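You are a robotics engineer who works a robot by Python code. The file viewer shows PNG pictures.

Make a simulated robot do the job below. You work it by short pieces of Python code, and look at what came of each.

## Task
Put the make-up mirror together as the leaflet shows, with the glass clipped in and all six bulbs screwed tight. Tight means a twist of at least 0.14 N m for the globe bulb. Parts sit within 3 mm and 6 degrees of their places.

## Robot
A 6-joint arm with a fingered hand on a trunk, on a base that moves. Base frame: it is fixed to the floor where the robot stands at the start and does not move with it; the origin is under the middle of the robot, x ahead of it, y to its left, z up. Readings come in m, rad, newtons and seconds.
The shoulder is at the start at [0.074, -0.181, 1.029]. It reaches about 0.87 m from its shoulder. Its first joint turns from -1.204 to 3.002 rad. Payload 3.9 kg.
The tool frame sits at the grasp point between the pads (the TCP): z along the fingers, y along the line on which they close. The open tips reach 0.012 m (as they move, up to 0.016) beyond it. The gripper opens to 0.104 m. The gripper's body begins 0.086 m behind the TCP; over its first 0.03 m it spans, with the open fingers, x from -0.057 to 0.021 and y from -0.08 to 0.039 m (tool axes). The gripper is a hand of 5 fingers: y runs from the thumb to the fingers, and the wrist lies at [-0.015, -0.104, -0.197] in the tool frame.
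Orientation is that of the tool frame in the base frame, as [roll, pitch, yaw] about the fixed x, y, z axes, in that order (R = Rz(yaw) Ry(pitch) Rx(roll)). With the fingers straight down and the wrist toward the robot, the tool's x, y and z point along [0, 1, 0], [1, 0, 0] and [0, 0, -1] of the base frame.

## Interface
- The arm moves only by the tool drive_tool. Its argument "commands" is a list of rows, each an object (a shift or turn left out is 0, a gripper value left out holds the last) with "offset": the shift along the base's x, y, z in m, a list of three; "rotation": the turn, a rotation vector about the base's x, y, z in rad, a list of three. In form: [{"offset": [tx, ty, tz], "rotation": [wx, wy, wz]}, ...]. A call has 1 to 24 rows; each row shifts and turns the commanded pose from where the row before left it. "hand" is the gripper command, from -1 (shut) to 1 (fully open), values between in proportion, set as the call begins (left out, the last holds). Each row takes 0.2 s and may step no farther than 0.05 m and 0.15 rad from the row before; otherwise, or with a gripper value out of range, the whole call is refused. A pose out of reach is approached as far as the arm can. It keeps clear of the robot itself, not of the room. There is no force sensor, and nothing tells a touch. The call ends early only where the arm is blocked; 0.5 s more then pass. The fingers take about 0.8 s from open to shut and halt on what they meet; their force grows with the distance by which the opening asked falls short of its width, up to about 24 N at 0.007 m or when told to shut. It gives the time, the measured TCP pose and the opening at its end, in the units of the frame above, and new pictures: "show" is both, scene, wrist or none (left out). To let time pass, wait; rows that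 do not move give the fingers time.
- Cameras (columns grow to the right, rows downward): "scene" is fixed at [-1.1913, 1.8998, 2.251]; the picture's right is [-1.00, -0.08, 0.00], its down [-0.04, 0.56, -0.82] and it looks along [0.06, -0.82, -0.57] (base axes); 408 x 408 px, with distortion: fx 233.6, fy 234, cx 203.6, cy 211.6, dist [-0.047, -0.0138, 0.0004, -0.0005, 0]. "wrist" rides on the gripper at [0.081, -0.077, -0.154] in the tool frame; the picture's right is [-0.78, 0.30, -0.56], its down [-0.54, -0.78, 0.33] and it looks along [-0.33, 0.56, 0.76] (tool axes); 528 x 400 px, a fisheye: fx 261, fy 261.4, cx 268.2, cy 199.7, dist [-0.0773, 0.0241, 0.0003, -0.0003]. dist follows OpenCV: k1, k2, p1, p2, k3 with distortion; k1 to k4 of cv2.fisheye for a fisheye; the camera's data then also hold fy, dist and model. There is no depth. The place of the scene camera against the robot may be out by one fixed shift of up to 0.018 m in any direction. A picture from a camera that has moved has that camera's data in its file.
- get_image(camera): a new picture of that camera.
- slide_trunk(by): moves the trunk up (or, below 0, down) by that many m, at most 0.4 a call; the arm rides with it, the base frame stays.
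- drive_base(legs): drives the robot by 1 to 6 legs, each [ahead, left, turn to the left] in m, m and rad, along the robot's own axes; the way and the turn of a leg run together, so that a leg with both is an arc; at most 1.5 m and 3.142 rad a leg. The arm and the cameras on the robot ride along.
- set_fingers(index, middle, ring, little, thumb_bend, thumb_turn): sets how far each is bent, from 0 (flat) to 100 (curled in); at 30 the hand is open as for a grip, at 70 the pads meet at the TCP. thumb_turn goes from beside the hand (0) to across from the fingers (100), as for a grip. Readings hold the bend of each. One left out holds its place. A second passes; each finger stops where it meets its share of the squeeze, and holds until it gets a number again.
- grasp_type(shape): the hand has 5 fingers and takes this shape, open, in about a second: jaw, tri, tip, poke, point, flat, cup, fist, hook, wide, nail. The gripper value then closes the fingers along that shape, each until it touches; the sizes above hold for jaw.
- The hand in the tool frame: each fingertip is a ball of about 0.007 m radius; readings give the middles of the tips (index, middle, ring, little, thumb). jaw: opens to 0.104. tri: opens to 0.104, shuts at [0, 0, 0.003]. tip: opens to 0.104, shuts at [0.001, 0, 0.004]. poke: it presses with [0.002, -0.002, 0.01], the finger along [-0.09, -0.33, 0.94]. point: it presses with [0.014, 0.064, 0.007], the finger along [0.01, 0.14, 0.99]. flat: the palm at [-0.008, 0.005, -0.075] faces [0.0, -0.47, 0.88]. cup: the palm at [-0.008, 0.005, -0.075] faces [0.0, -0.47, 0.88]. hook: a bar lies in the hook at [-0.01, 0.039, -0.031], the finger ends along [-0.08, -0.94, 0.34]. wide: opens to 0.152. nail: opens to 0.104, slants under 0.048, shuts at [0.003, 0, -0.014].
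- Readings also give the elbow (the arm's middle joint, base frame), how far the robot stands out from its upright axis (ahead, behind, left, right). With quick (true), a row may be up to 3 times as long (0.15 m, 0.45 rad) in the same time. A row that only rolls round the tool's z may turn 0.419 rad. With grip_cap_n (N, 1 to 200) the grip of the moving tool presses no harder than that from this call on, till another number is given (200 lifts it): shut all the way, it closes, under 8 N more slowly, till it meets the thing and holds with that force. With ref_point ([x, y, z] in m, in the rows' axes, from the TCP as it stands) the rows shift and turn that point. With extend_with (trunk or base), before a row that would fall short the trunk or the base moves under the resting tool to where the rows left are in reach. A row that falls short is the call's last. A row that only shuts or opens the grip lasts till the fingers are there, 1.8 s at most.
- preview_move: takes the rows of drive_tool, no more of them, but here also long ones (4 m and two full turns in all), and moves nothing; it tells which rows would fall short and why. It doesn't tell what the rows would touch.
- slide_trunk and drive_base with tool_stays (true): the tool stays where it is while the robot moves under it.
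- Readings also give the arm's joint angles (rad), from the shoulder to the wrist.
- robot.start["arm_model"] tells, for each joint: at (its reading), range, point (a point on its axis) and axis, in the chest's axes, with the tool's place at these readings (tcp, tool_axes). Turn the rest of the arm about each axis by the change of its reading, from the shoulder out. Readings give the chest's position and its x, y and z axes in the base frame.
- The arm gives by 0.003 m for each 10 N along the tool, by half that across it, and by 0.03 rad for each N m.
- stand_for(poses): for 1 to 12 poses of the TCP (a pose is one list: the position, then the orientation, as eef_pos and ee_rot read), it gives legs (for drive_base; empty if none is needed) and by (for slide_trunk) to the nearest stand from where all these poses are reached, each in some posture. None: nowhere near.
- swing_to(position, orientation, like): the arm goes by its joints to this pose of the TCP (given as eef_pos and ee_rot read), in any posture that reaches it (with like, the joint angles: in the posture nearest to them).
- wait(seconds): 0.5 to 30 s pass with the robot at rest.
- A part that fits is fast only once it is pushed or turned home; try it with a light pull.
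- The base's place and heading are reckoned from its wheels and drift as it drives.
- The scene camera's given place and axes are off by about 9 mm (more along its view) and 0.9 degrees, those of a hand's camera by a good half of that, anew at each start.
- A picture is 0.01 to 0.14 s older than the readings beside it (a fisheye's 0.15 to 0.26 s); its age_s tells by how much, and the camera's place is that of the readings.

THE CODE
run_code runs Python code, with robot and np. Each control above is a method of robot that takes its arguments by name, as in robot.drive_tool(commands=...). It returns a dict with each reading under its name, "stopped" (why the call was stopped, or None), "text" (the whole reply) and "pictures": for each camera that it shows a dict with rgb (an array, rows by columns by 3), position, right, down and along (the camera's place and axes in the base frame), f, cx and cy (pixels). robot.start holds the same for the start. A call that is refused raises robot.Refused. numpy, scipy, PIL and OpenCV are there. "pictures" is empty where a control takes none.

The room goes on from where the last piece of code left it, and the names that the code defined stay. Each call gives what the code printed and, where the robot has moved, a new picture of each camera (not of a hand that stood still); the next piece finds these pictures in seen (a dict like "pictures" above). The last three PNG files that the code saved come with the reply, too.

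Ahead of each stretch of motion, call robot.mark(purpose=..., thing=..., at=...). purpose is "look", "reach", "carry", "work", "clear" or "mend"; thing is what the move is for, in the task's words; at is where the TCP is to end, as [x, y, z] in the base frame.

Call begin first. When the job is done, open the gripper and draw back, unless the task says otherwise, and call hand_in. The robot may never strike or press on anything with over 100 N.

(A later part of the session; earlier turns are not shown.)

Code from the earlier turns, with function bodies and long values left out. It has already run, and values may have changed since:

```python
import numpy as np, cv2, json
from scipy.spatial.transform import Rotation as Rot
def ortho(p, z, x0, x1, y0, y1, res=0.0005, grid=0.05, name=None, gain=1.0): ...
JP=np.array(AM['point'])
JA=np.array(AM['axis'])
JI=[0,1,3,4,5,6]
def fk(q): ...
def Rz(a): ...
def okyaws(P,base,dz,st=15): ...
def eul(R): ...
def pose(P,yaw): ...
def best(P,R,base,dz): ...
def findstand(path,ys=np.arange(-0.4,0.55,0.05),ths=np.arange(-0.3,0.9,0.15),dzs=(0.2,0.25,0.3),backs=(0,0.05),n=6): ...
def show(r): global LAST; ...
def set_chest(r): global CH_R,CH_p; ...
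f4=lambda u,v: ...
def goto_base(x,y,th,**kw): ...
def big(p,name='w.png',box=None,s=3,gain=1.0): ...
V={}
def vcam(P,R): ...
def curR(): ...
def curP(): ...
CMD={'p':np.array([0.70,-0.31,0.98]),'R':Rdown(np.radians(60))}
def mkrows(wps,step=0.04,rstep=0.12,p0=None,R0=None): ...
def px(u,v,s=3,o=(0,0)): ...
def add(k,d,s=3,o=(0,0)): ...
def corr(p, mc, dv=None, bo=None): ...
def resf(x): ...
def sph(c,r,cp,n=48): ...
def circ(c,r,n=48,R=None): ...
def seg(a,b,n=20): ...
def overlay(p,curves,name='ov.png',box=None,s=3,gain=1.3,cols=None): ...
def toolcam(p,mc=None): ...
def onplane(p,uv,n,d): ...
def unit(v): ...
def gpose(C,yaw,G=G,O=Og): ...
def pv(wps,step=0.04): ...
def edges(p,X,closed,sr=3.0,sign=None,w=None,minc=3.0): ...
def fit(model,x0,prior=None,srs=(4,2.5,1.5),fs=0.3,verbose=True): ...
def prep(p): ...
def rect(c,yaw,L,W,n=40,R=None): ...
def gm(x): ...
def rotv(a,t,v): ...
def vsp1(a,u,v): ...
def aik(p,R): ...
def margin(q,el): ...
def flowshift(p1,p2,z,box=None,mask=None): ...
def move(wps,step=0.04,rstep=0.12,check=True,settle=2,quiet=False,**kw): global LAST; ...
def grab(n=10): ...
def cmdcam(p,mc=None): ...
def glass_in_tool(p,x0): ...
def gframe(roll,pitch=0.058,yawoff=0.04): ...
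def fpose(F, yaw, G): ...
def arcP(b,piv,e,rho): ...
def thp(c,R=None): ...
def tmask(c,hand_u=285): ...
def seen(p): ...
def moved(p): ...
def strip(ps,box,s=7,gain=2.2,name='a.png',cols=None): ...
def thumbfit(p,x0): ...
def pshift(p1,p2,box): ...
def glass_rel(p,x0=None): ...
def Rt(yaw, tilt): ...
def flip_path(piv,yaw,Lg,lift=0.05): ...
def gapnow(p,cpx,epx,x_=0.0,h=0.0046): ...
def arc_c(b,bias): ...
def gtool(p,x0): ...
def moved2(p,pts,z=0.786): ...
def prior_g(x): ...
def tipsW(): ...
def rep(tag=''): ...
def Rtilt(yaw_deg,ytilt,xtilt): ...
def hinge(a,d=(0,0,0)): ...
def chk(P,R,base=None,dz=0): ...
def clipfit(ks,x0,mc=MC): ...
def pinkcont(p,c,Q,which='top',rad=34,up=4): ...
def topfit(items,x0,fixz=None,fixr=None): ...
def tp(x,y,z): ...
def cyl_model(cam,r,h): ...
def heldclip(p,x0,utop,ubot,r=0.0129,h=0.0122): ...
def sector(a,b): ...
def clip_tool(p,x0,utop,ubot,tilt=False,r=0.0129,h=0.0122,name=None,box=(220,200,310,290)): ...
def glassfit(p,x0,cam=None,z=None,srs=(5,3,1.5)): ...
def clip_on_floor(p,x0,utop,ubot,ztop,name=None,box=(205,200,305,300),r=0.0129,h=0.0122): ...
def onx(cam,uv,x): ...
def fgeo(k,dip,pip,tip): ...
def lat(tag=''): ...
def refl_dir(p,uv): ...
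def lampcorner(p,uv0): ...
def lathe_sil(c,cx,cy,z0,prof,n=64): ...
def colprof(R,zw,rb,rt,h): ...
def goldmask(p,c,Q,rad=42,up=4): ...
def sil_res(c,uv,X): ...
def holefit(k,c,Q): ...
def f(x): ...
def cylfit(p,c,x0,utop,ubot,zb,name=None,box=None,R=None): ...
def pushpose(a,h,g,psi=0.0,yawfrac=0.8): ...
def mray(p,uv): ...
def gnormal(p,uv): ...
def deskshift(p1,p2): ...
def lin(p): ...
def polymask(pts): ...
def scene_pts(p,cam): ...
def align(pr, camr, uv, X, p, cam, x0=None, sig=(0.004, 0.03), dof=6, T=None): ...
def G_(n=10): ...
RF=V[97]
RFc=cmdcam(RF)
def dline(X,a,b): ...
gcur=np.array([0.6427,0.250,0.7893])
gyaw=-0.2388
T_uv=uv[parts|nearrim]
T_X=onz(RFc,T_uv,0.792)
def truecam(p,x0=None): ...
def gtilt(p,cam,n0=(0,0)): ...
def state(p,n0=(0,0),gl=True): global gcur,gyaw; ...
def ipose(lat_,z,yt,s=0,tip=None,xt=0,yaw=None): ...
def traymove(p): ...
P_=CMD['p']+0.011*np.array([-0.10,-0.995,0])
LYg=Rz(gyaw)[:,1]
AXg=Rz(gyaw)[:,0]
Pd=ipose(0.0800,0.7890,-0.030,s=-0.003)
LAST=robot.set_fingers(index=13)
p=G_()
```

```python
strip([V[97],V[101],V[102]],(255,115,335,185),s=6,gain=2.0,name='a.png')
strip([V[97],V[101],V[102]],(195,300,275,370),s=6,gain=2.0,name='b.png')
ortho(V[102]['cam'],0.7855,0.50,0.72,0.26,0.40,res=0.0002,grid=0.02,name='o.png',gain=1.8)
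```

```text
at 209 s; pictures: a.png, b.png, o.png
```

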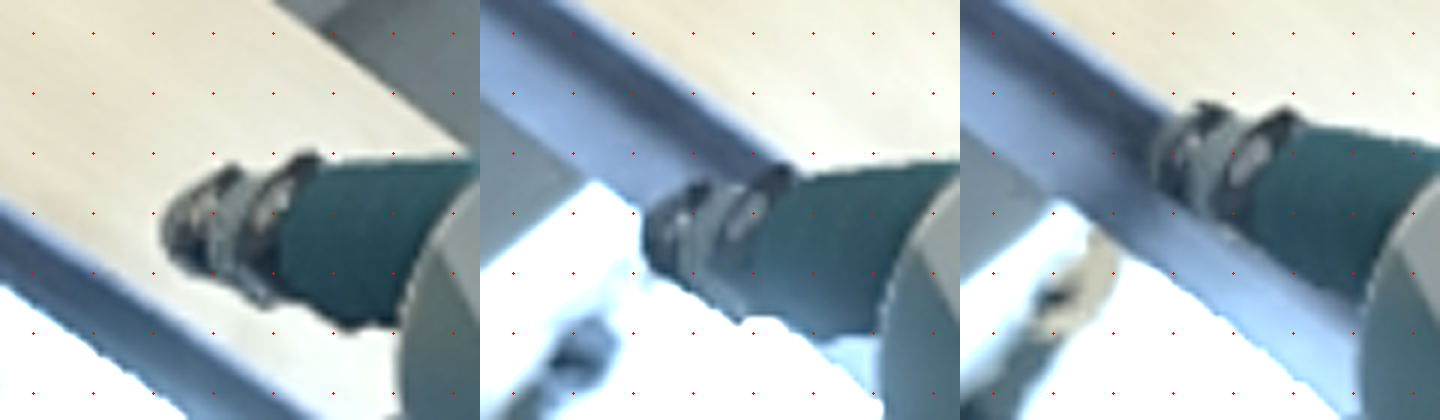

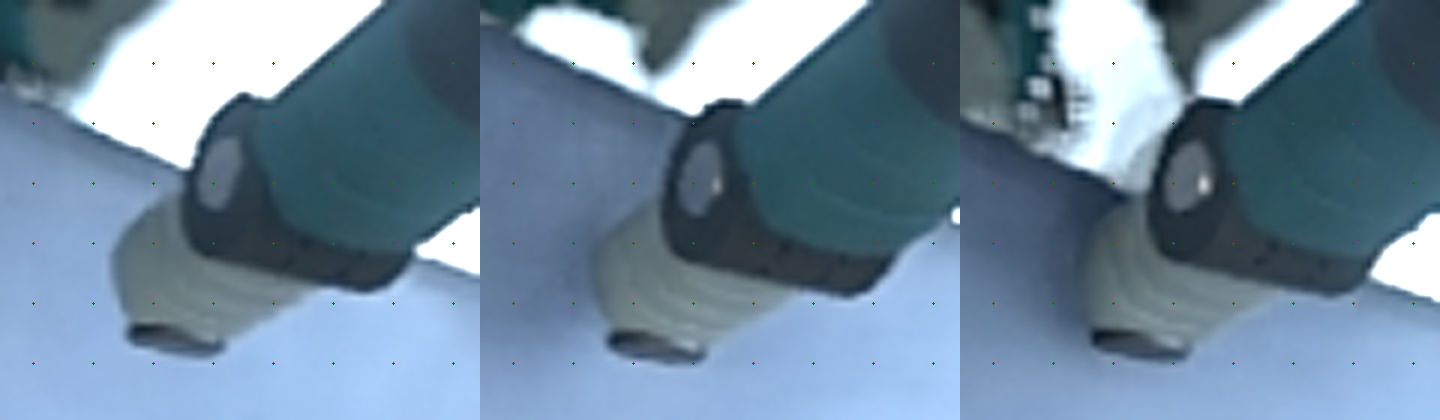

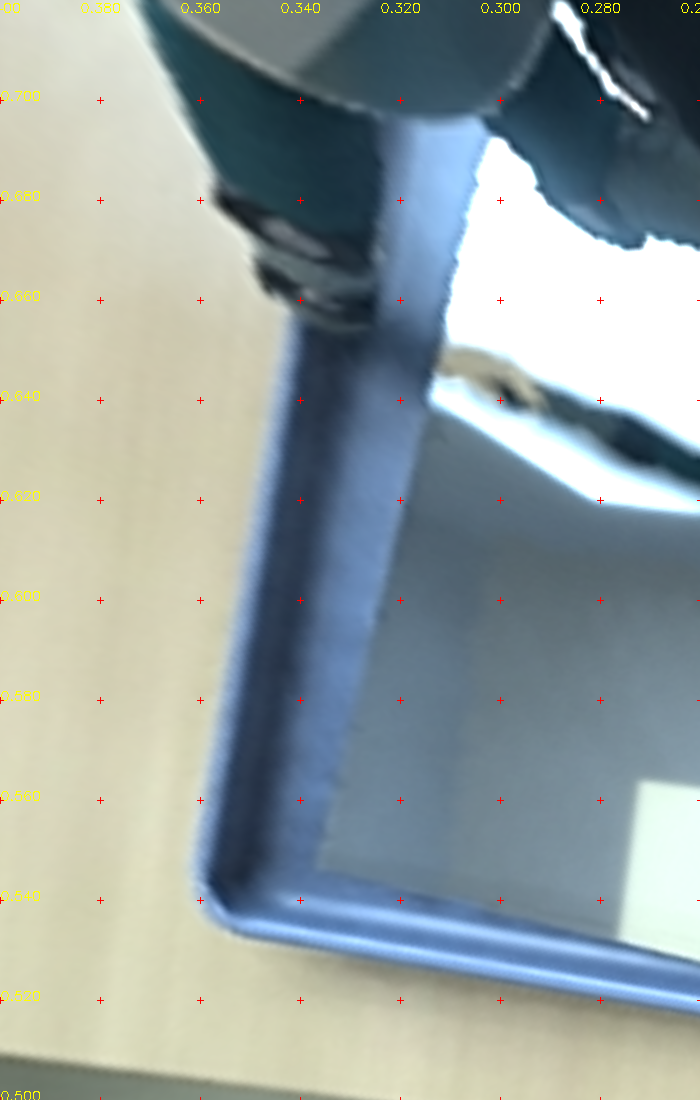

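```python
robot.mark(purpose='reach',thing='glass',at=[float(v) for v in CMD['p']])
LAST=robot.set_fingers(index=60)
p=G_(); state(p); traymove(p); rep()
big(p,'w.png',s=2.5,gain=1.3)
```

```text
k103 res 0.96/0.11 dev idx [-1.5 -0.2  5.5] th [-0.5 -0.4  4.1] rot [ 7.9 -5.6  6.4] | left-edge lift -0.02 mm far lift 0.07
fit n 68 med px 0.138 inl 0.87
   glass [0.6437 0.2354] -13.75 idx(s,lat,z) [-7.8 77.4  1.9] th [  3.7 -76.8   2.2] tool i [ 9.  78.8 -8.1] t [ -1.6 -75.4  -5.2] tipshift [-0.92  2.48] [0.77 0.55]
tray [-0.4 -2.5  8.9] res 0.55
 t 210.8 tcp [0.6441 0.2366 0.784 ] cmd [0.6459 0.2338 0.78  ] ytilt -0.0226/-0.0300 bend [15.0, 93.0, 95.0, 95.0, 12.0, 97.0]
   tool idx [ 0.009   0.0788 -0.0081] mid [-0.0094 -0.0036 -0.0463] ring [-0.0249 -0.0067 -0.0552] th [-0.0016 -0.0754 -0.0052]
   world idx [0.6537 0.3155 0.7903] mid [0.6524 0.232  0.8304] ring [0.6668 0.2256 0.8395] th [0.6281 0.1631 0.7909] d 0.1546
at 211 s; pictures: scene, wrist, w.png
```

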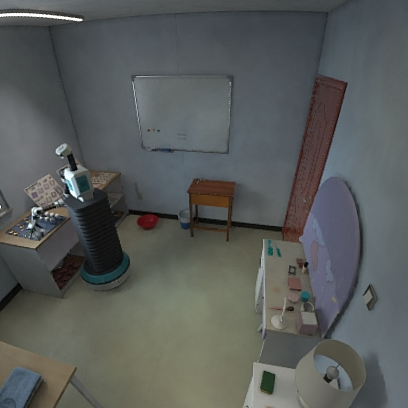

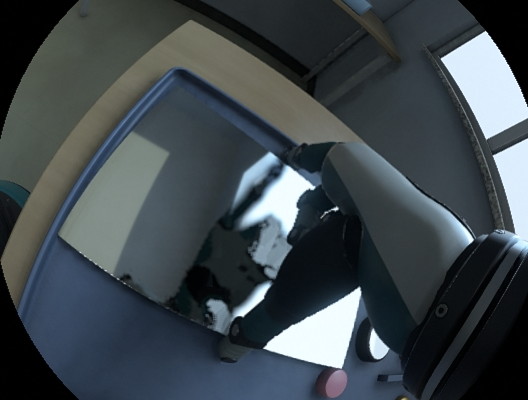

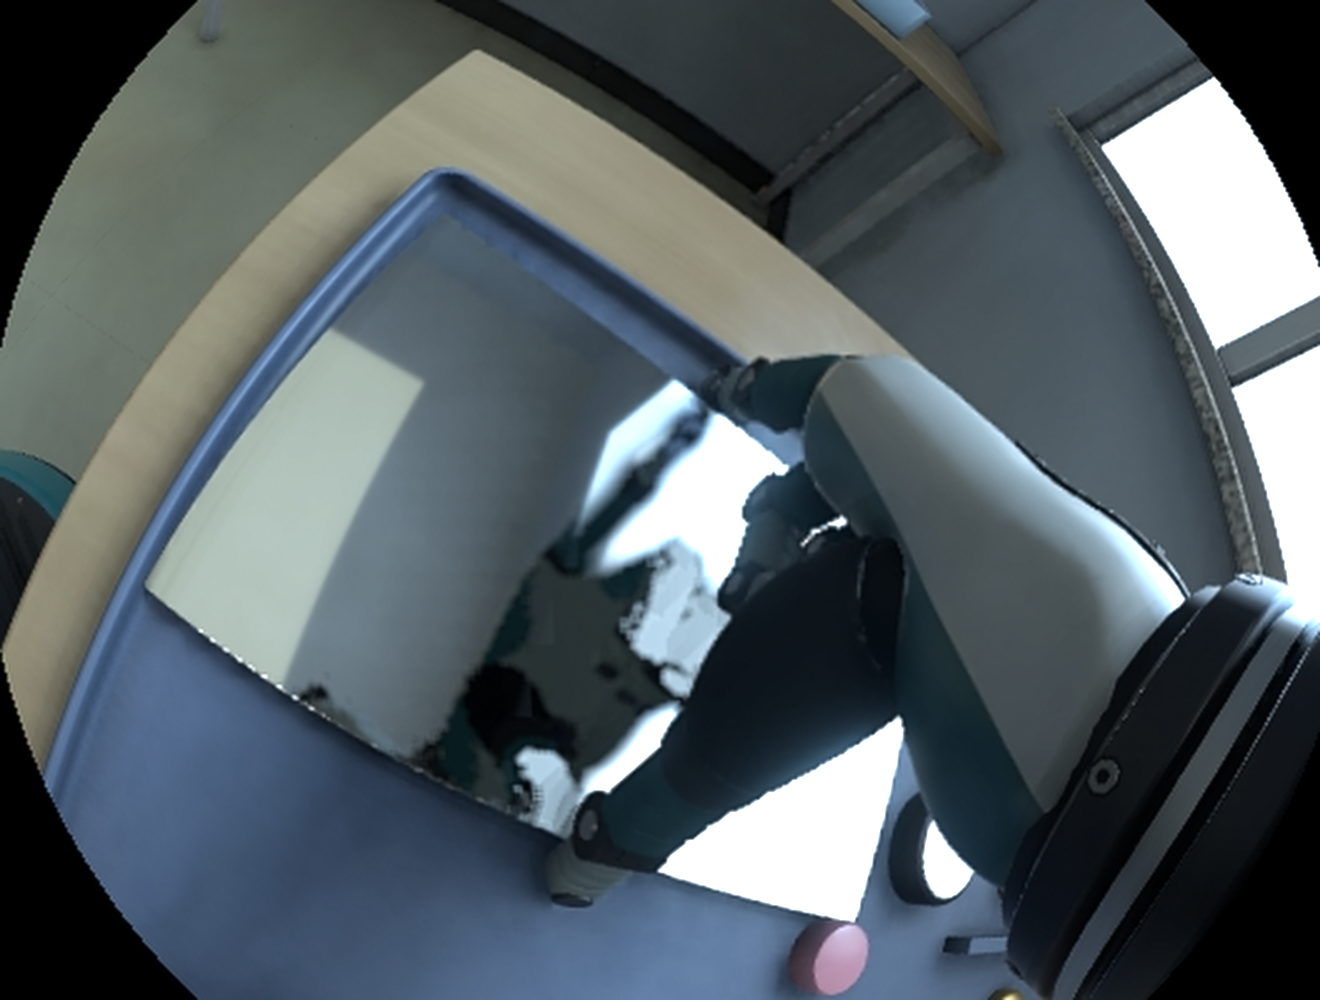

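```python
def hstep(mm,dz=0,dl=0,settle=2,tip=None):
    tip=np.array(LAST['fingertips'][4]) if tip is None else tip
    c=CMD['p']+CMD['R']@tip; Rr=Rot.from_rotvec(AXg*mm/152).as_matrix(); R=Rr@CMD['R']
    move([(c-R@tip+np.array([0,0,dz/1000])+LYg*dl/1000,R)],settle=settle,quiet=True)
robot.mark(purpose='work',thing='glass',at=[float(v) for v in CMD['p']+np.array([0,0,0.006])])
for i in range(3):
    hstep(1.5); p=G_(); n=state(p); print('   t',LAST['time'],LAST['bend'],'err',((curP()-CMD['p'])*1000).round(1))
big(p,'w.png',s=2.5,gain=1.3)
```

```text
k104 res 0.99/0.08 dev idx [-1.8  1.6  4.2] th [-1.   1.4  2.7] rot [ 9.3 -2.5  5.6] | left-edge lift 0.03 mm far lift 0.16
fit n 110 med px 0.215 inl 0.65
   glass [0.6407 0.2374] -13.76 idx(s,lat,z) [-4.5 77.1  1.1] th [  5.5 -76.6   2.9] tool i [ 8.3 78.1 -7.1] t [ -0.9 -75.7  -7.3] tipshift [-0.88  2.98] [ 0.05 -0.07]
   t 211.6 [16.0, 93.0, 95.0, 95.0, 0.0, 97.0] err [-0.4  4.4  2.1]
k105 res 1.02/0.07 dev idx [-1.7  1.3  3.9] th [-0.8  1.1  2.1] rot [10.9 -5.7  6. ] | left-edge lift 0.05 mm far lift 0.21
fit n 109 med px 0.222 inl 0.6
   glass [0.6407 0.2365] -13.91 idx(s,lat,z) [-4.4 75.2 -0.2] th [  6.7 -78.    2.1] tool i [ 8.  75.5 -4.5] t [ -1.9 -77.7  -7. ] tipshift [-1.61  5.04] [0.66 0.14]
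   t 212.2 [17.0, 93.0, 95.0, 95.0, 0.0, 97.0] err [-0.9  3.1  1.6]
k106 res 1.04/0.09 dev idx [-1.4  0.7  3.2] th [-0.5  0.5  2. ] rot [ 7.6 -3.7  6. ] | left-edge lift 0.05 mm far lift 0.17
fit n 107 med px 0.207 inl 0.68
   glass [0.6408 0.2352] -13.92 idx(s,lat,z) [-4.3 75.3  0.6] th [  6.7 -77.2   1.9] tool i [ 7.8 74.9 -4.5] t [ -1.9 -77.7  -7. ] tipshift [-0.01 -0.03] [0.29 1.29]
   t 213.1 [19.0, 93.0, 95.0, 95.0, 0.0, 97.0] err [-0.9  2.8  1.2]
at 213 s; pictures: scene, wrist, w.png
```

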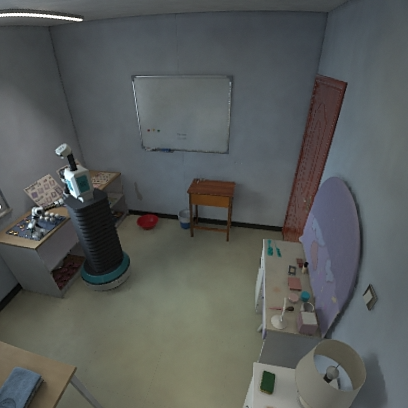

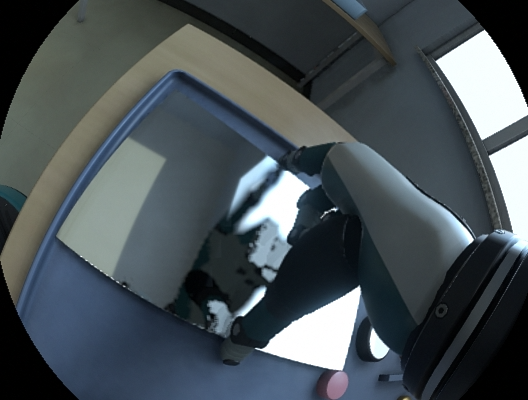

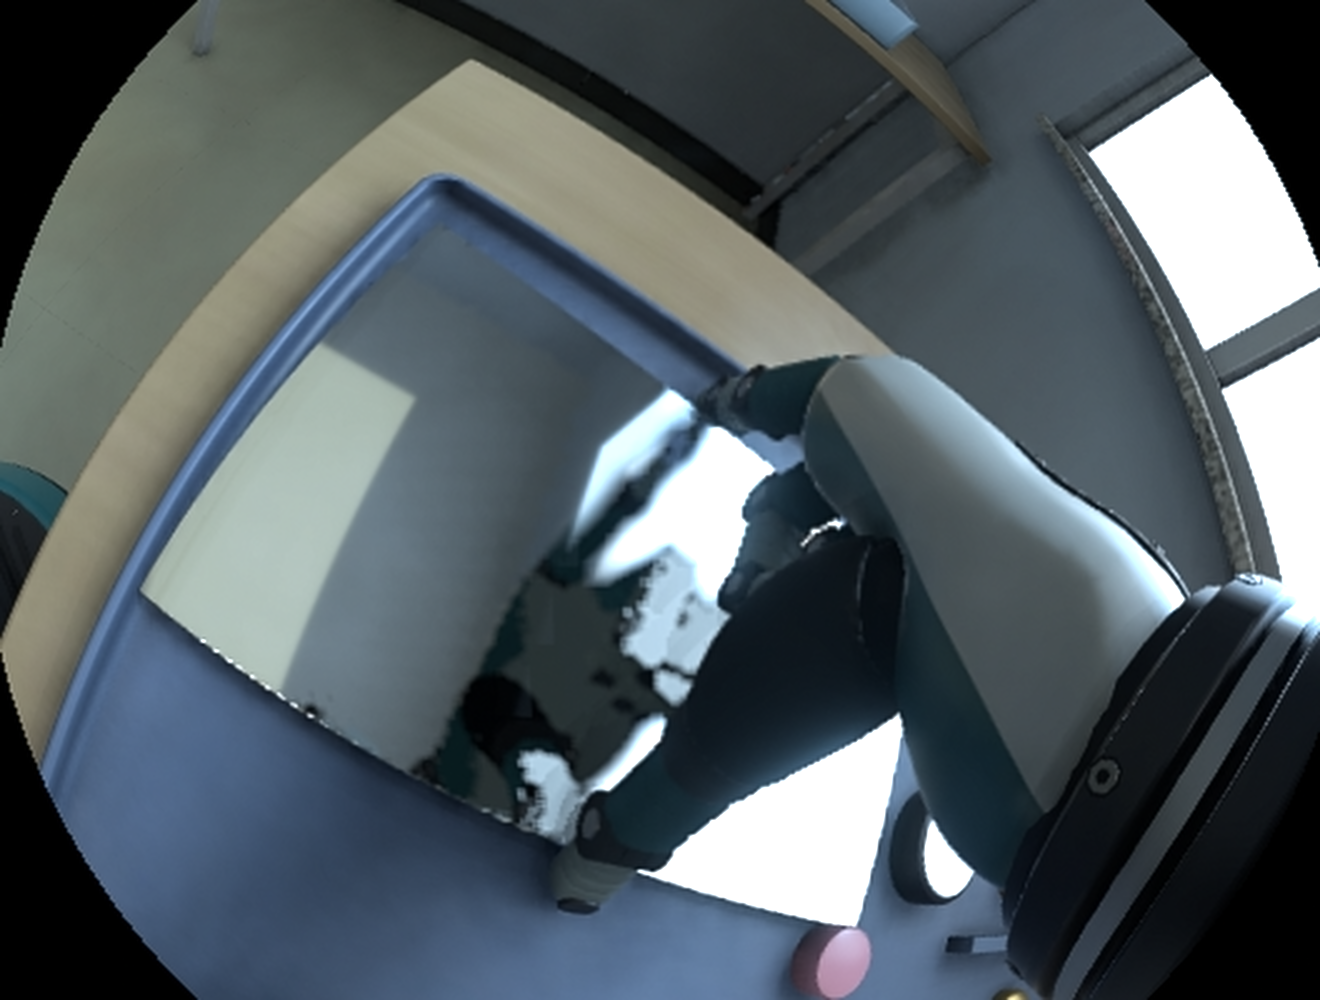

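```python
for i in range(3):
    hstep(1.4,dz=-0.4); p=G_(); n=state(p); print('   t',LAST['time'],LAST['bend'],'err',((curP()-CMD['p'])*1000).round(1))
big(p,'w.png',s=2.5,gain=1.3)
```

```text
k107 res 1.04/0.09 dev idx [-1.5  1.2  3.3] th [-0.5  1.   2.2] rot [ 6.7 -2.5  6.8] | left-edge lift 0.06 mm far lift 0.19
fit n 112 med px 0.201 inl 0.64
   glass [0.6409 0.2342] -13.99 idx(s,lat,z) [-3.8 74.7  1.2] th [  6.1 -76.2   1.3] tool i [ 6.7 72.9 -4. ] t [ -1.6 -78.1  -6.5] tipshift [-0.03  0.18] [0.86 0.75]
   t 213.8 [19.0, 93.0, 95.0, 95.0, 0.0, 97.0] err [-0.8  3.8  2.7]
k108 res 1.05/0.09 dev idx [-1.3  0.2  2.8] th [-0.4  0.   2.4] rot [ 2.2 -1.3  6.1] | left-edge lift 0.05 mm far lift 0.15
fit n 100 med px 0.185 inl 0.71
   glass [0.641  0.2331] -13.93 idx(s,lat,z) [-3.7 74.9  1.7] th [  7.  -75.7   2.7] tool i [ 6.7 72.9 -4. ] t [ -2.6 -77.7  -8.1] tipshift [0.11 0.38] [4.81 2.74]
   t 214.5 [20.0, 93.0, 95.0, 95.0, 1.0, 97.0] err [-0.7  3.4  2.3]
k109 res 1.01/0.11 dev idx [-1.3  1.2  2. ] th [-0.6  1.1  2. ] rot [0.6 1.8 5. ] | left-edge lift 0.07 mm far lift 0.17
fit n 105 med px 0.151 inl 0.67
   glass [0.641  0.2332] -13.95 idx(s,lat,z) [-2.4 74.3  0.1] th [  6.7 -75.7   1.3] tool i [ 5.2 71.4 -2.3] t [ -2.7 -78.6  -7.6] tipshift [-0.21  0.32] [0.26 6.26]
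   t 215.4 [21.0, 93.0, 95.0, 95.0, 1.0, 97.0] err [-0.7  3.8  2. ]
at 216 s; pictures: scene, wrist, w.png
```

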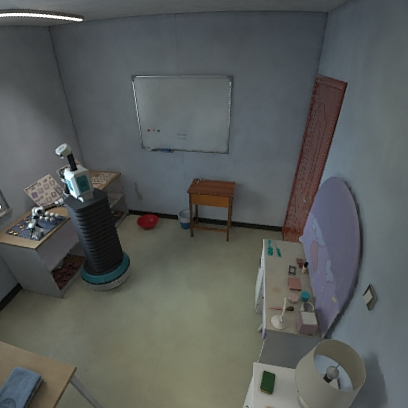

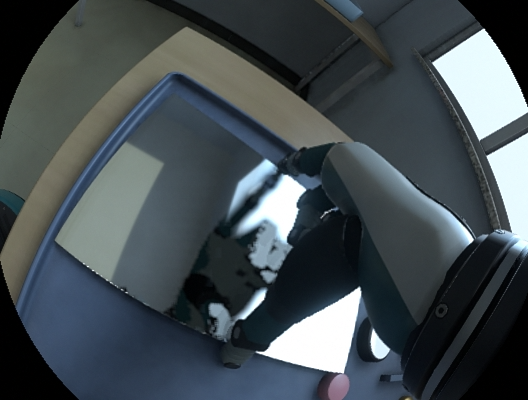

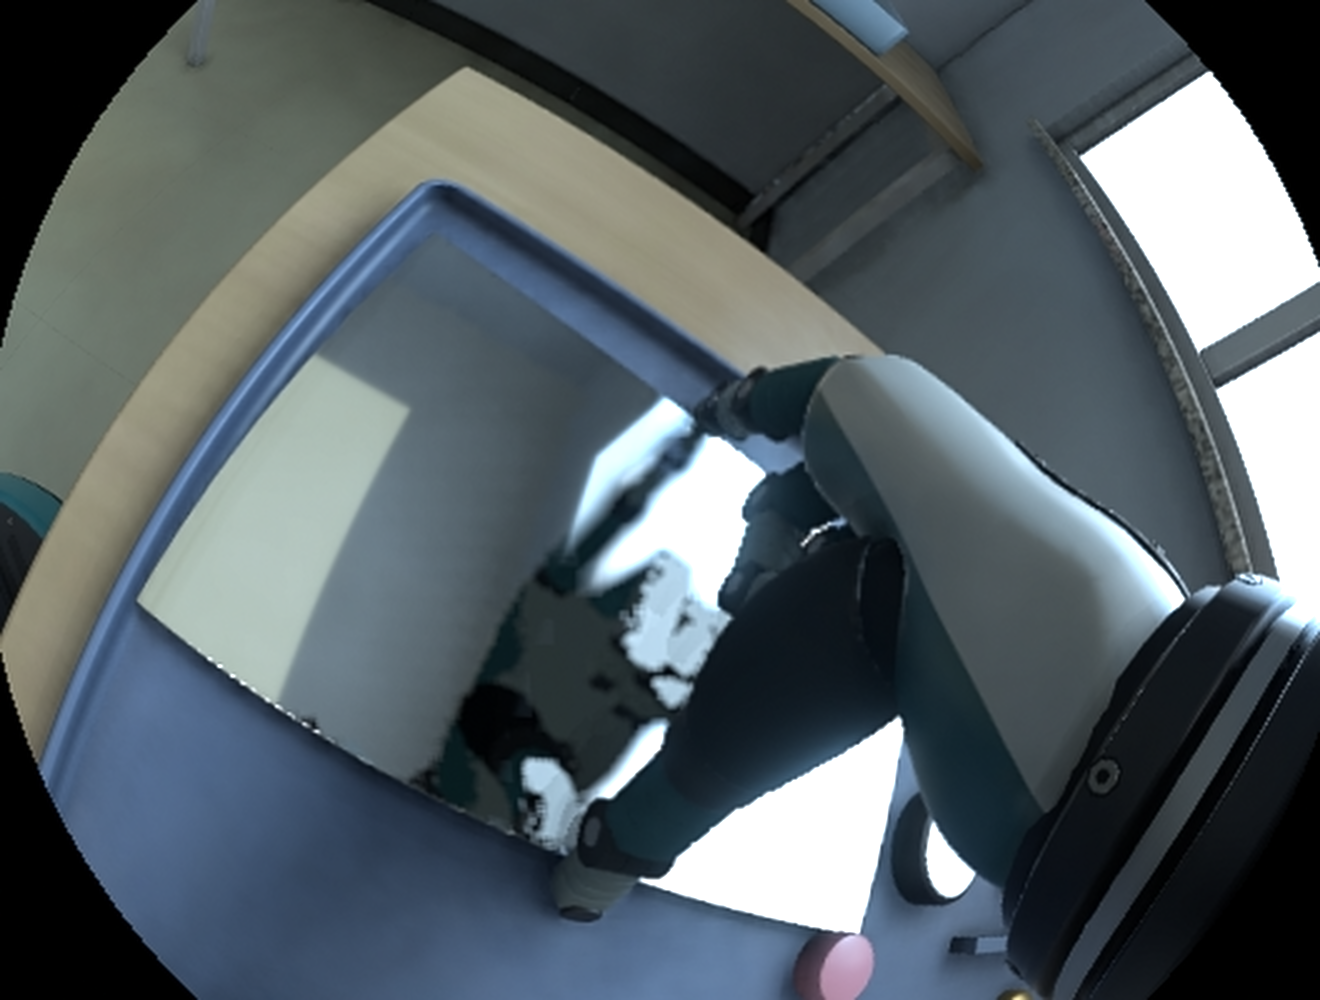

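```python
n=(0,0)
for i in range(3):
    hstep(0.9,dz=-0.2); p=G_(); n=state(p,n); print('   t',LAST['time'],LAST['bend'],'err',((curP()-CMD['p'])*1000).round(1))
    if np.linalg.norm(p['tips'][0]-p['tips'][4])<0.1455: break
big(p,'w.png',s=2.5,gain=1.3)
```

```text
k110 res 1.01/0.10 dev idx [-1.   0.2  2.3] th [-0.3  0.   2.5] rot [-1.6 -0.9  5.1] | left-edge lift 0.06 mm far lift 0.17
fit n 107 med px 0.176 inl 0.68
   glass [0.6411 0.2317] -13.92 idx(s,lat,z) [-2.3 74.8  1.2] th [  6.7 -75.2   1.7] tool i [ 5.2 71.4 -2.3] t [ -2.7 -78.6  -7.6] tipshift [0.83 0.93] [0.75 4.53]
   t 216.3 [21.0, 93.0, 95.0, 95.0, 0.0, 97.0] err [-0.4  1.5  1.9]
k111 res 1.06/0.11 dev idx [-0.9 -0.   2.4] th [-0.4 -0.1  2.2] rot [ 0.6 -1.9  3.8] | left-edge lift 0.06 mm far lift 0.16
fit n 108 med px 0.235 inl 0.66
   glass [0.6412 0.2313] -13.96 idx(s,lat,z) [-3.3 73.5  2.7] th [  6.5 -75.1   1.2] tool i [ 6.1 70.  -3.2] t [ -2.7 -78.6  -7.6] tipshift [0.01 0.22] [4.7  4.01]
   t 217.0 [22.0, 93.0, 95.0, 95.0, 0.0, 97.0] err [-0.3  1.5  1.7]
k112 res 1.07/0.12 dev idx [-0.9 -0.2  1.7] th [-0.3 -0.3  2.6] rot [-6.2 -0.1  4.1] | left-edge lift 0.05 mm far lift 0.14
fit n 104 med px 0.153 inl 0.7
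   glass [0.6412 0.231 ] -13.93 idx(s,lat,z) [-3.3 73.7  2.7] th [  6.6 -74.9   1.4] tool i [ 6.1 70.  -3.2] t [ -2.7 -78.6  -7.6] tipshift [ 0.05 -0.07] [5.46 4.15]
   t 217.7 [22.0, 93.0, 95.0, 95.0, 0.0, 97.0] err [-0.3  1.5  1.4]
at 218 s; pictures: scene, wrist, w.png
```

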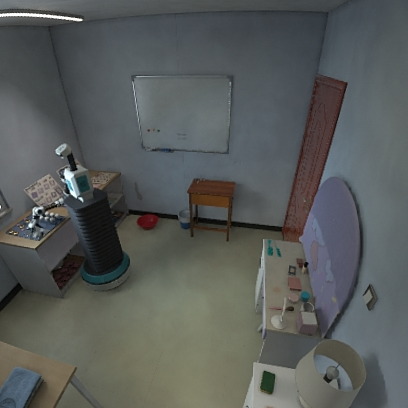

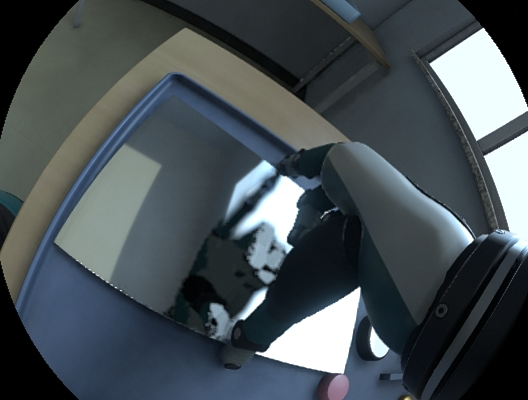

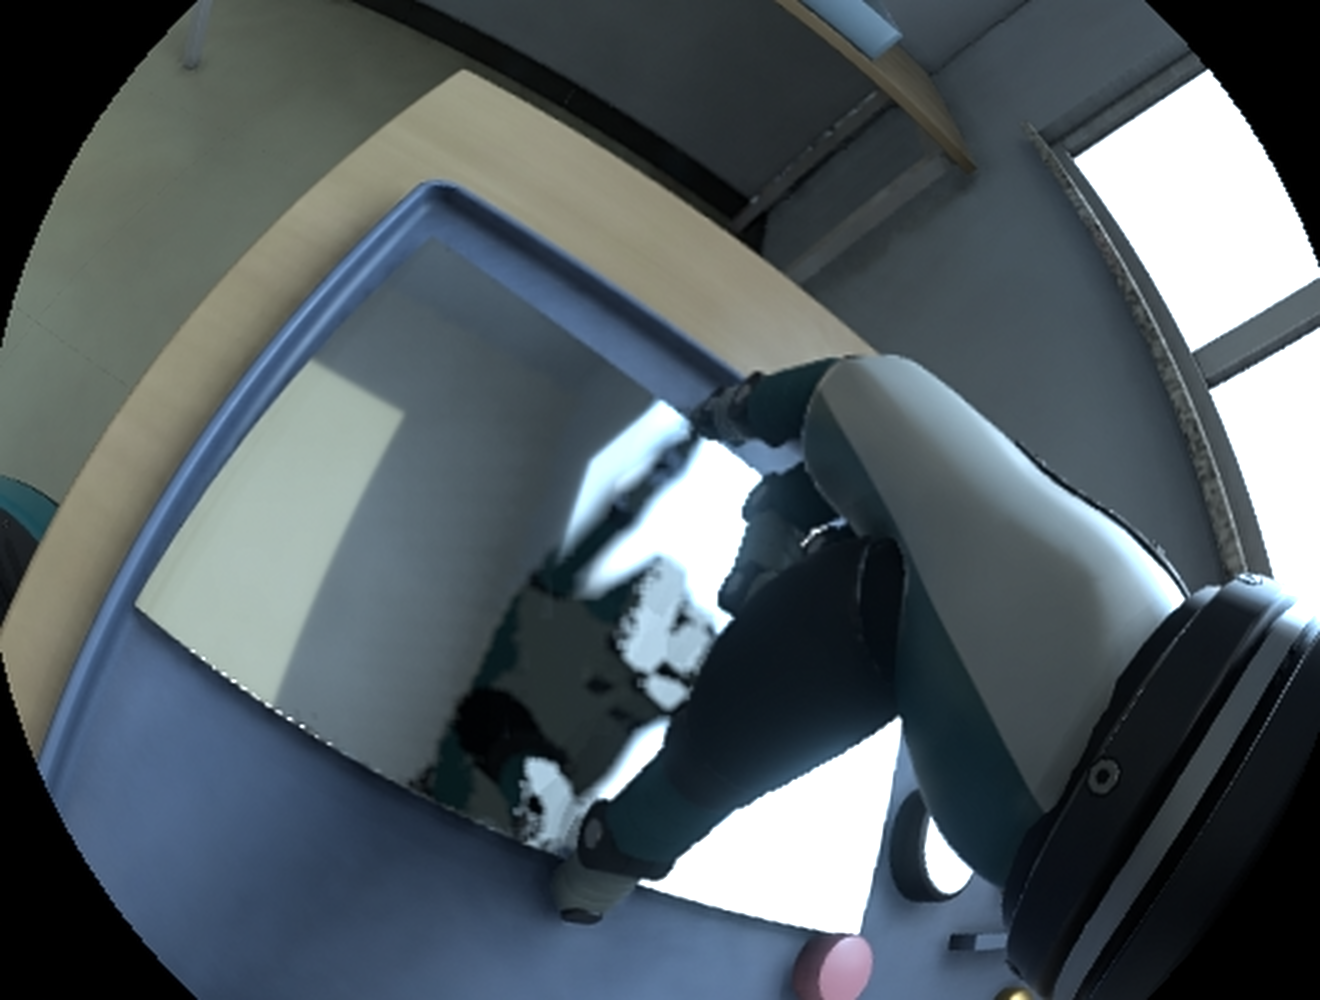

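```python
for i in range(3):
    hstep(0.8,dz=0); p=G_(); n=state(p,n); print('   t',LAST['time'],LAST['bend'],'err',((curP()-CMD['p'])*1000).round(1))
    if np.linalg.norm(p['tips'][0]-p['tips'][4])<0.1455: break
big(p,'w.png',s=2.5,gain=1.3)
```

```text
k113 res 1.14/0.11 dev idx [-0.8 -0.1  1.7] th [-0.3 -0.2  2.5] rot [-4.9  2.3  3.1] | left-edge lift 0.06 mm far lift 0.19
fit n 101 med px 0.177 inl 0.72
   glass [0.6412 0.2312] -13.93 idx(s,lat,z) [-2.9 73.1  2.7] th [  6.6 -75.    1.3] tool i [ 5.9 69.5 -2.4] t [ -2.7 -78.6  -7.6] tipshift [10.71  5.64] [5.43 4.28]
   t 218.4 [22.0, 93.0, 95.0, 95.0, 0.0, 97.0] err [-0.3  1.4  1.4]
k114 res 1.13/0.12 dev idx [-0.7 -0.3  3. ] th [-0.3 -0.4  2.6] rot [ 2.1 -4.9  2.4] | left-edge lift 0.05 mm far lift 0.17
fit n 105 med px 0.207 inl 0.7
   glass [0.6413 0.2313] -13.92 idx(s,lat,z) [-2.9 71.5  3.4] th [  6.6 -75.3   1.3] tool i [ 6.  68.1 -1.1] t [ -2.7 -78.6  -7.6] tipshift [-0.04  0.6 ] [0.03 0.15]
   t 219.5 [24.0, 93.0, 95.0, 95.0, 0.0, 97.0] err [-0.   1.8  2.9]
k115 res 1.11/0.11 dev idx [-0.9  0.6  3.5] th [-0.5  0.5  2.5] rot [ 5.7 -6.6  2.8] | left-edge lift 0.08 mm far lift 0.20
fit n 120 med px 0.259 inl 0.59
   glass [0.6413 0.2319] -13.96 idx(s,lat,z) [-1.9 69.4  3.9] th [  6.4 -75.1   1.2] tool i [ 4.7 65.7 -0.5] t [ -2.7 -78.6  -7.6] tipshift [4.95 1.87] [3.84 5.9 ]
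   t 220.3 [24.0, 93.0, 95.0, 95.0, 0.0, 97.0] err [-1.3  2.9  2.4]
at 220 s; pictures: scene, wrist, w.png
```

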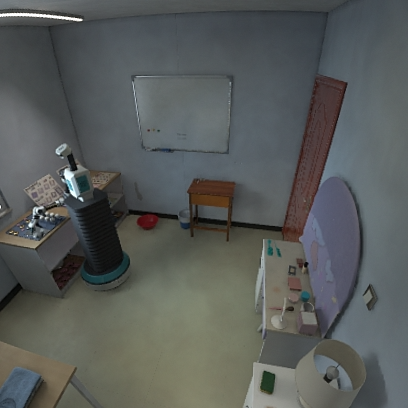

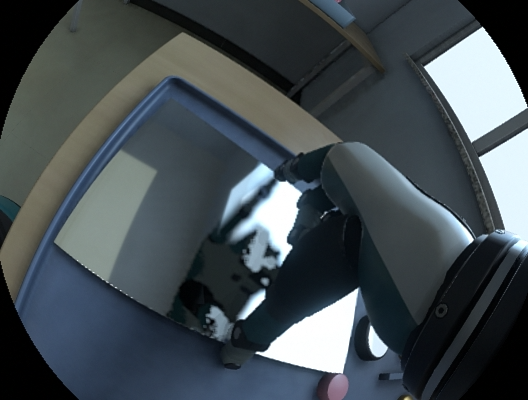

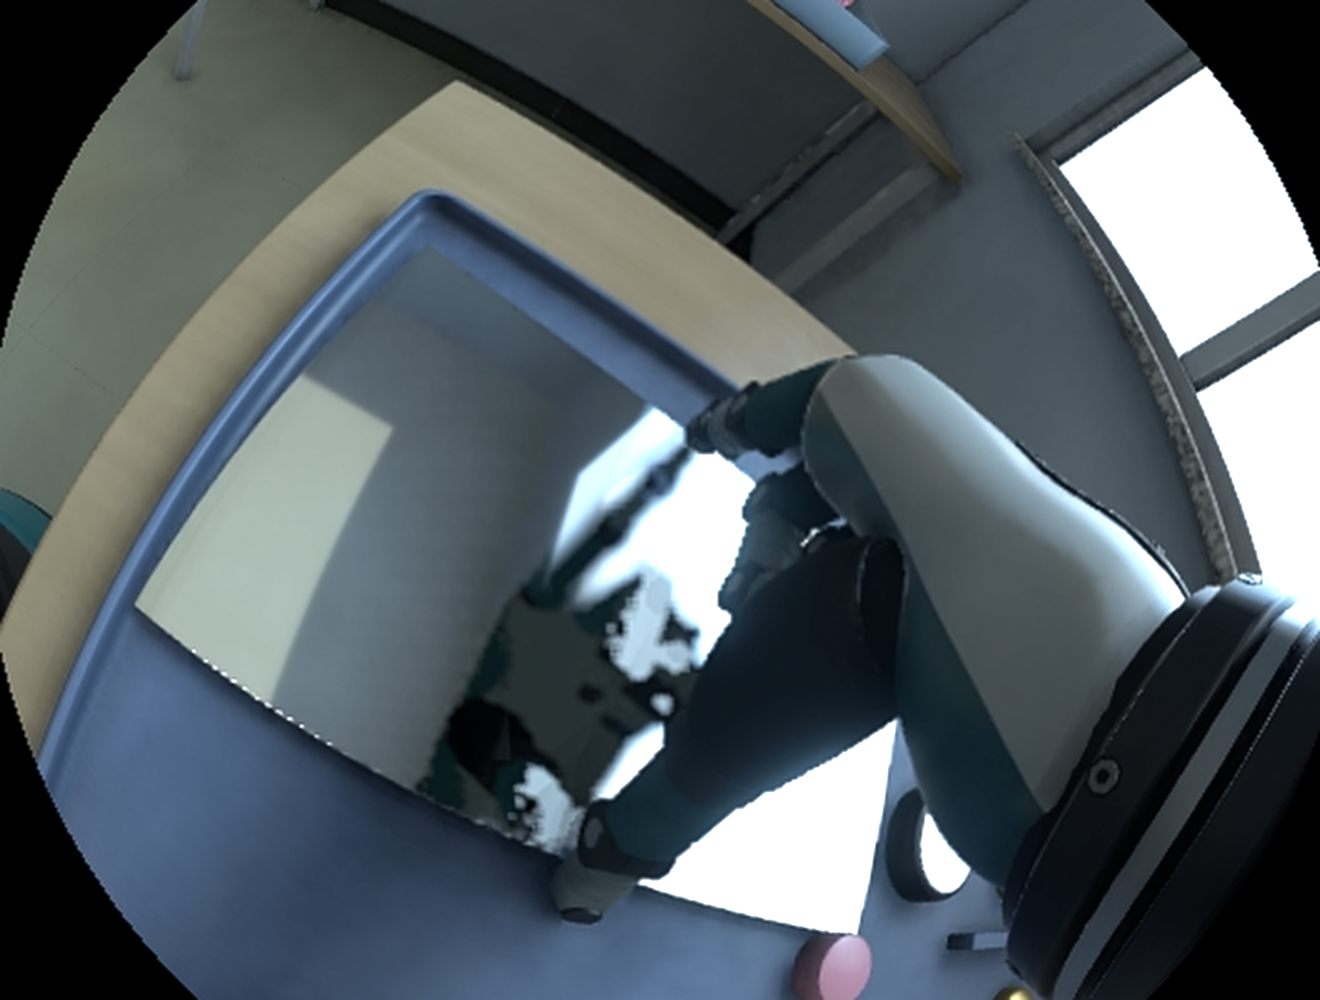

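```python
for k in (103,104,105,109,113,115):
    p=V[k]; Wc=p['cp']+p['tips']@p['cR'].T
    print(k,'yt %.4f'%p['cR'][2,1],'cmd z idx %.4f th %.4f'%(Wc[0,2],Wc[4,2]),'cmd lat',((Wc[[0,4]]-gcur)@LYg*1000).round(1))
TL=np.array([-0.0027,-0.0786,-0.0076]); TI2=np.array([0.0083,0.078,-0.0072])
c=CMD['p']+CMD['R']@TL
zi=(CMD['p']+CMD['R']@TI2)[2]; print('idx z if opened',zi,'lat',(CMD['p']+CMD['R']@TI2-gcur)@LYg)
```

```text
103 yt -0.0300 cmd z idx 0.7857 th 0.7874 cmd lat [ 81.9 -72.3]
104 yt -0.0201 cmd z idx 0.7862 th 0.7895 cmd lat [ 81.2 -72.5]
105 yt -0.0103 cmd z idx 0.7852 th 0.7893 cmd lat [ 78.6 -74.5]
109 yt 0.0272 cmd z idx 0.7874 th 0.7886 cmd lat [ 74.6 -75.5]
113 yt 0.0502 cmd z idx 0.7903 th 0.7880 cmd lat [ 72.7 -75.5]
115 yt 0.0607 cmd z idx 0.7897 th 0.7880 cmd lat [ 69.  -75.5]
idx z if opened 0.7971529285073861 lat 0.08088247747561972
at 220 s; pictures: none, as the robot has not moved
```

```python
robot.mark(purpose='mend',thing='glass',at=[float(v) for v in CMD['p']-np.array([0,0,0.005])])
LAST=robot.set_fingers(index=16); print(LAST['fingertips'][0],LAST['bend'])
hstep(-10.9,tip=TL,settle=1); print(LAST['fingertips'][0],LAST['bend'])
LAST=robot.set_fingers(index=60)
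p=G_(); n=state(p); print('   t',LAST['time'],LAST['bend'],'err',((curP()-CMD['p'])*1000).round(1))
big(p,'w.png',s=2.5,gain=1.3)
```

```text
[0.006, 0.0783, -0.007] [16.0, 93.0, 95.0, 95.0, 0.0, 97.0]
[0.006, 0.0783, -0.007] [16.0, 93.0, 95.0, 95.0, 0.0, 98.0]
k116 res 1.05/0.07 dev idx [-0.6 -0.5  5.2] th [-0.5 -0.5  3.1] rot [13.5 -4.1  1.2] | left-edge lift 0.05 mm far lift 0.16
fit n 105 med px 0.17 inl 0.69
   glass [0.6411 0.2312] -13.94 idx(s,lat,z) [-3.6 80.1  1. ] th [  6.9 -76.    2.8] tool i [ 6.8 76.8 -6.3] t [ -3.  -79.3  -8.6] tipshift [-0.6   6.21] [1.03 7.79]
   t 223.3 [17.0, 93.0, 95.0, 95.0, 0.0, 97.0] err [-0.8  2.   3.6]
at 223 s; pictures: scene, wrist, w.png
```

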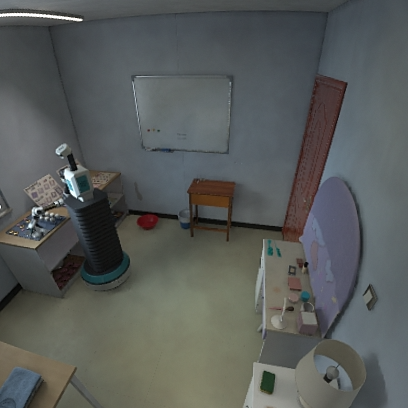

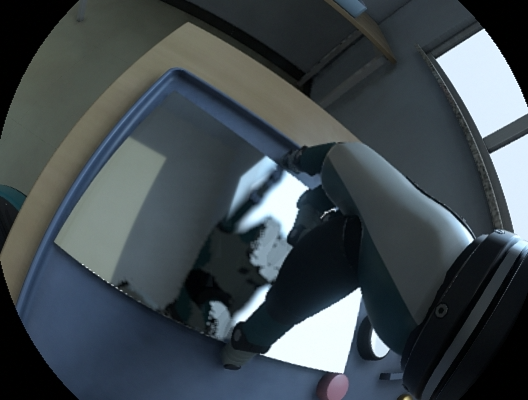

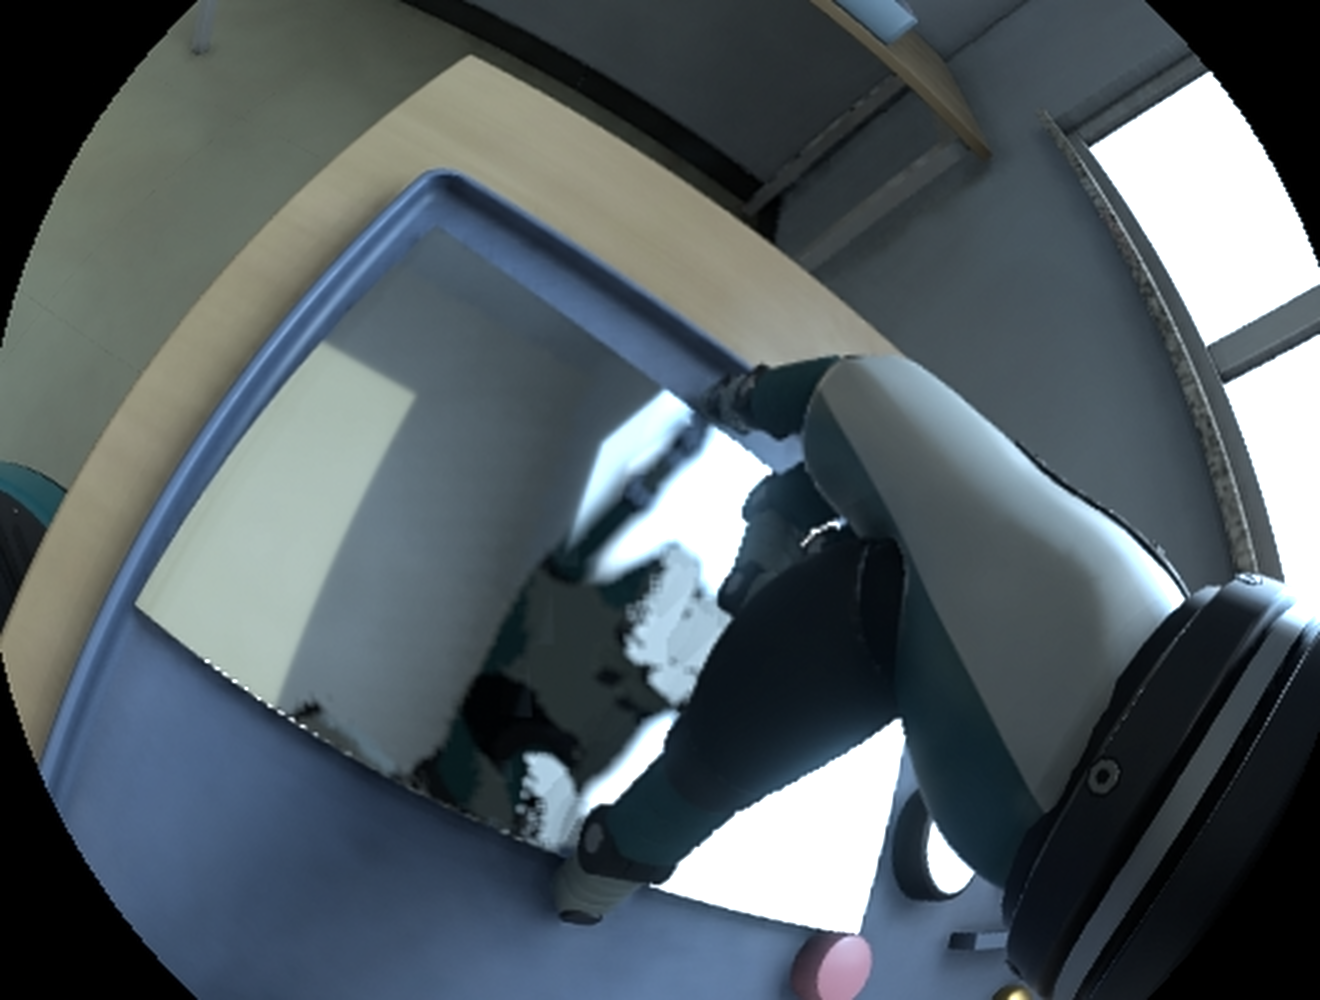

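```python
robot.mark(purpose='work',thing='glass',at=[float(v) for v in CMD['p']-np.array([0,0,0.005])])
hstep(-3.5,dz=-2.5,tip=TL,settle=3)
p=G_(); n=state(p); print('   t',LAST['time'],LAST['bend'],'err',((curP()-CMD['p'])*1000).round(1),LAST['stopped'])
strip([V[116],p],(255,125,335,195),s=8,gain=2.0,name='a.png')
```

```text
k117 res 1.03/0.07 dev idx [-0.2 -0.2  9.9] th [-0.1 -0.4  5.2] rot [ 28.7 -11.8   0.8] | left-edge lift 0.04 mm far lift 0.14
fit n 104 med px 0.184 inl 0.69
   glass [0.6412 0.2315] -13.99 idx(s,lat,z) [-3.4 80.1 -0.3] th [  7.3 -76.1   2.5] tool i [ 7.  77.  -6.4] t [ -3.  -79.3  -8.6] tipshift [-1.26  4.55] [1.39 7.66]
   t 224.2 [16.0, 93.0, 95.0, 95.0, 0.0, 97.0] err [0.3 1.3 8.1] None
at 224 s; pictures: scene, wrist, a.png
```

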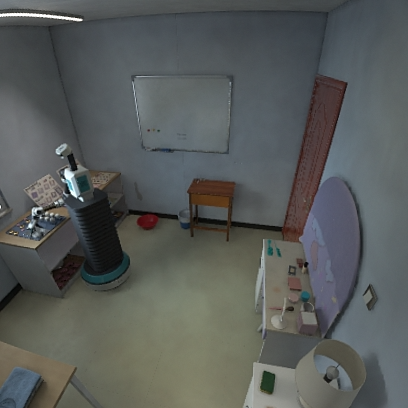

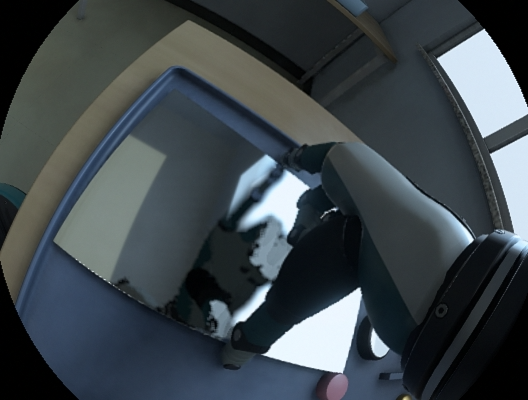

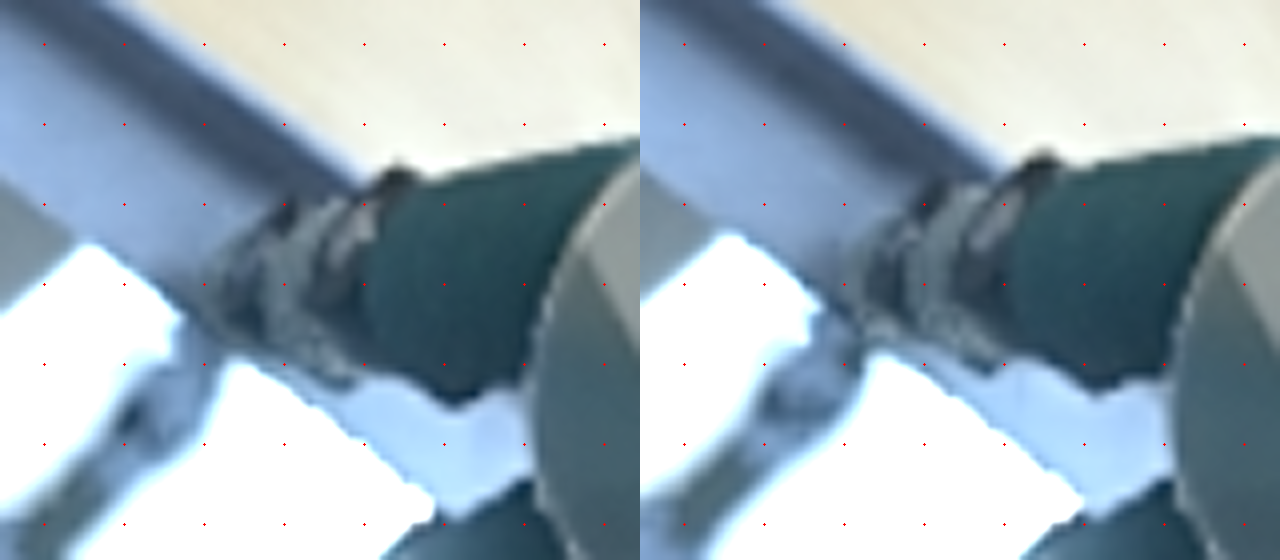

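```python
hstep(-2.0,dz=-1.2,dl=3.0,tip=TL,settle=3)
p=G_(); n=state(p); traymove(p); print('   t',LAST['time'],LAST['bend'],'err',((curP()-CMD['p'])*1000).round(1),LAST['stopped'])
strip([V[117],p],(255,125,335,195),s=8,gain=2.0,name='a.png')
```

```text
k118 res 1.03/0.09 dev idx [-0.7 -1.2 13.3] th [-0.4 -1.6  6.1] rot [ 44.7 -11.9   2.4] | left-edge lift 0.04 mm far lift 0.16
fit n 107 med px 0.131 inl 0.68
   glass [0.6416 0.2329] -13.74 idx(s,lat,z) [-3.4 80.6 -0.7] th [  7.1 -75.2   2.4] tool i [ 7.  77.2 -5.9] t [ -3.2 -78.7  -8.8] tipshift [-1.12  5.38] [0.75 5.46]
tray [-0.2 -0.5  4.6] res 0.5
   t 225.1 [16.0, 93.0, 95.0, 95.0, 0.0, 97.0] err [-0.   2.4  7.1] None
at 225 s; pictures: scene, wrist, a.png
```

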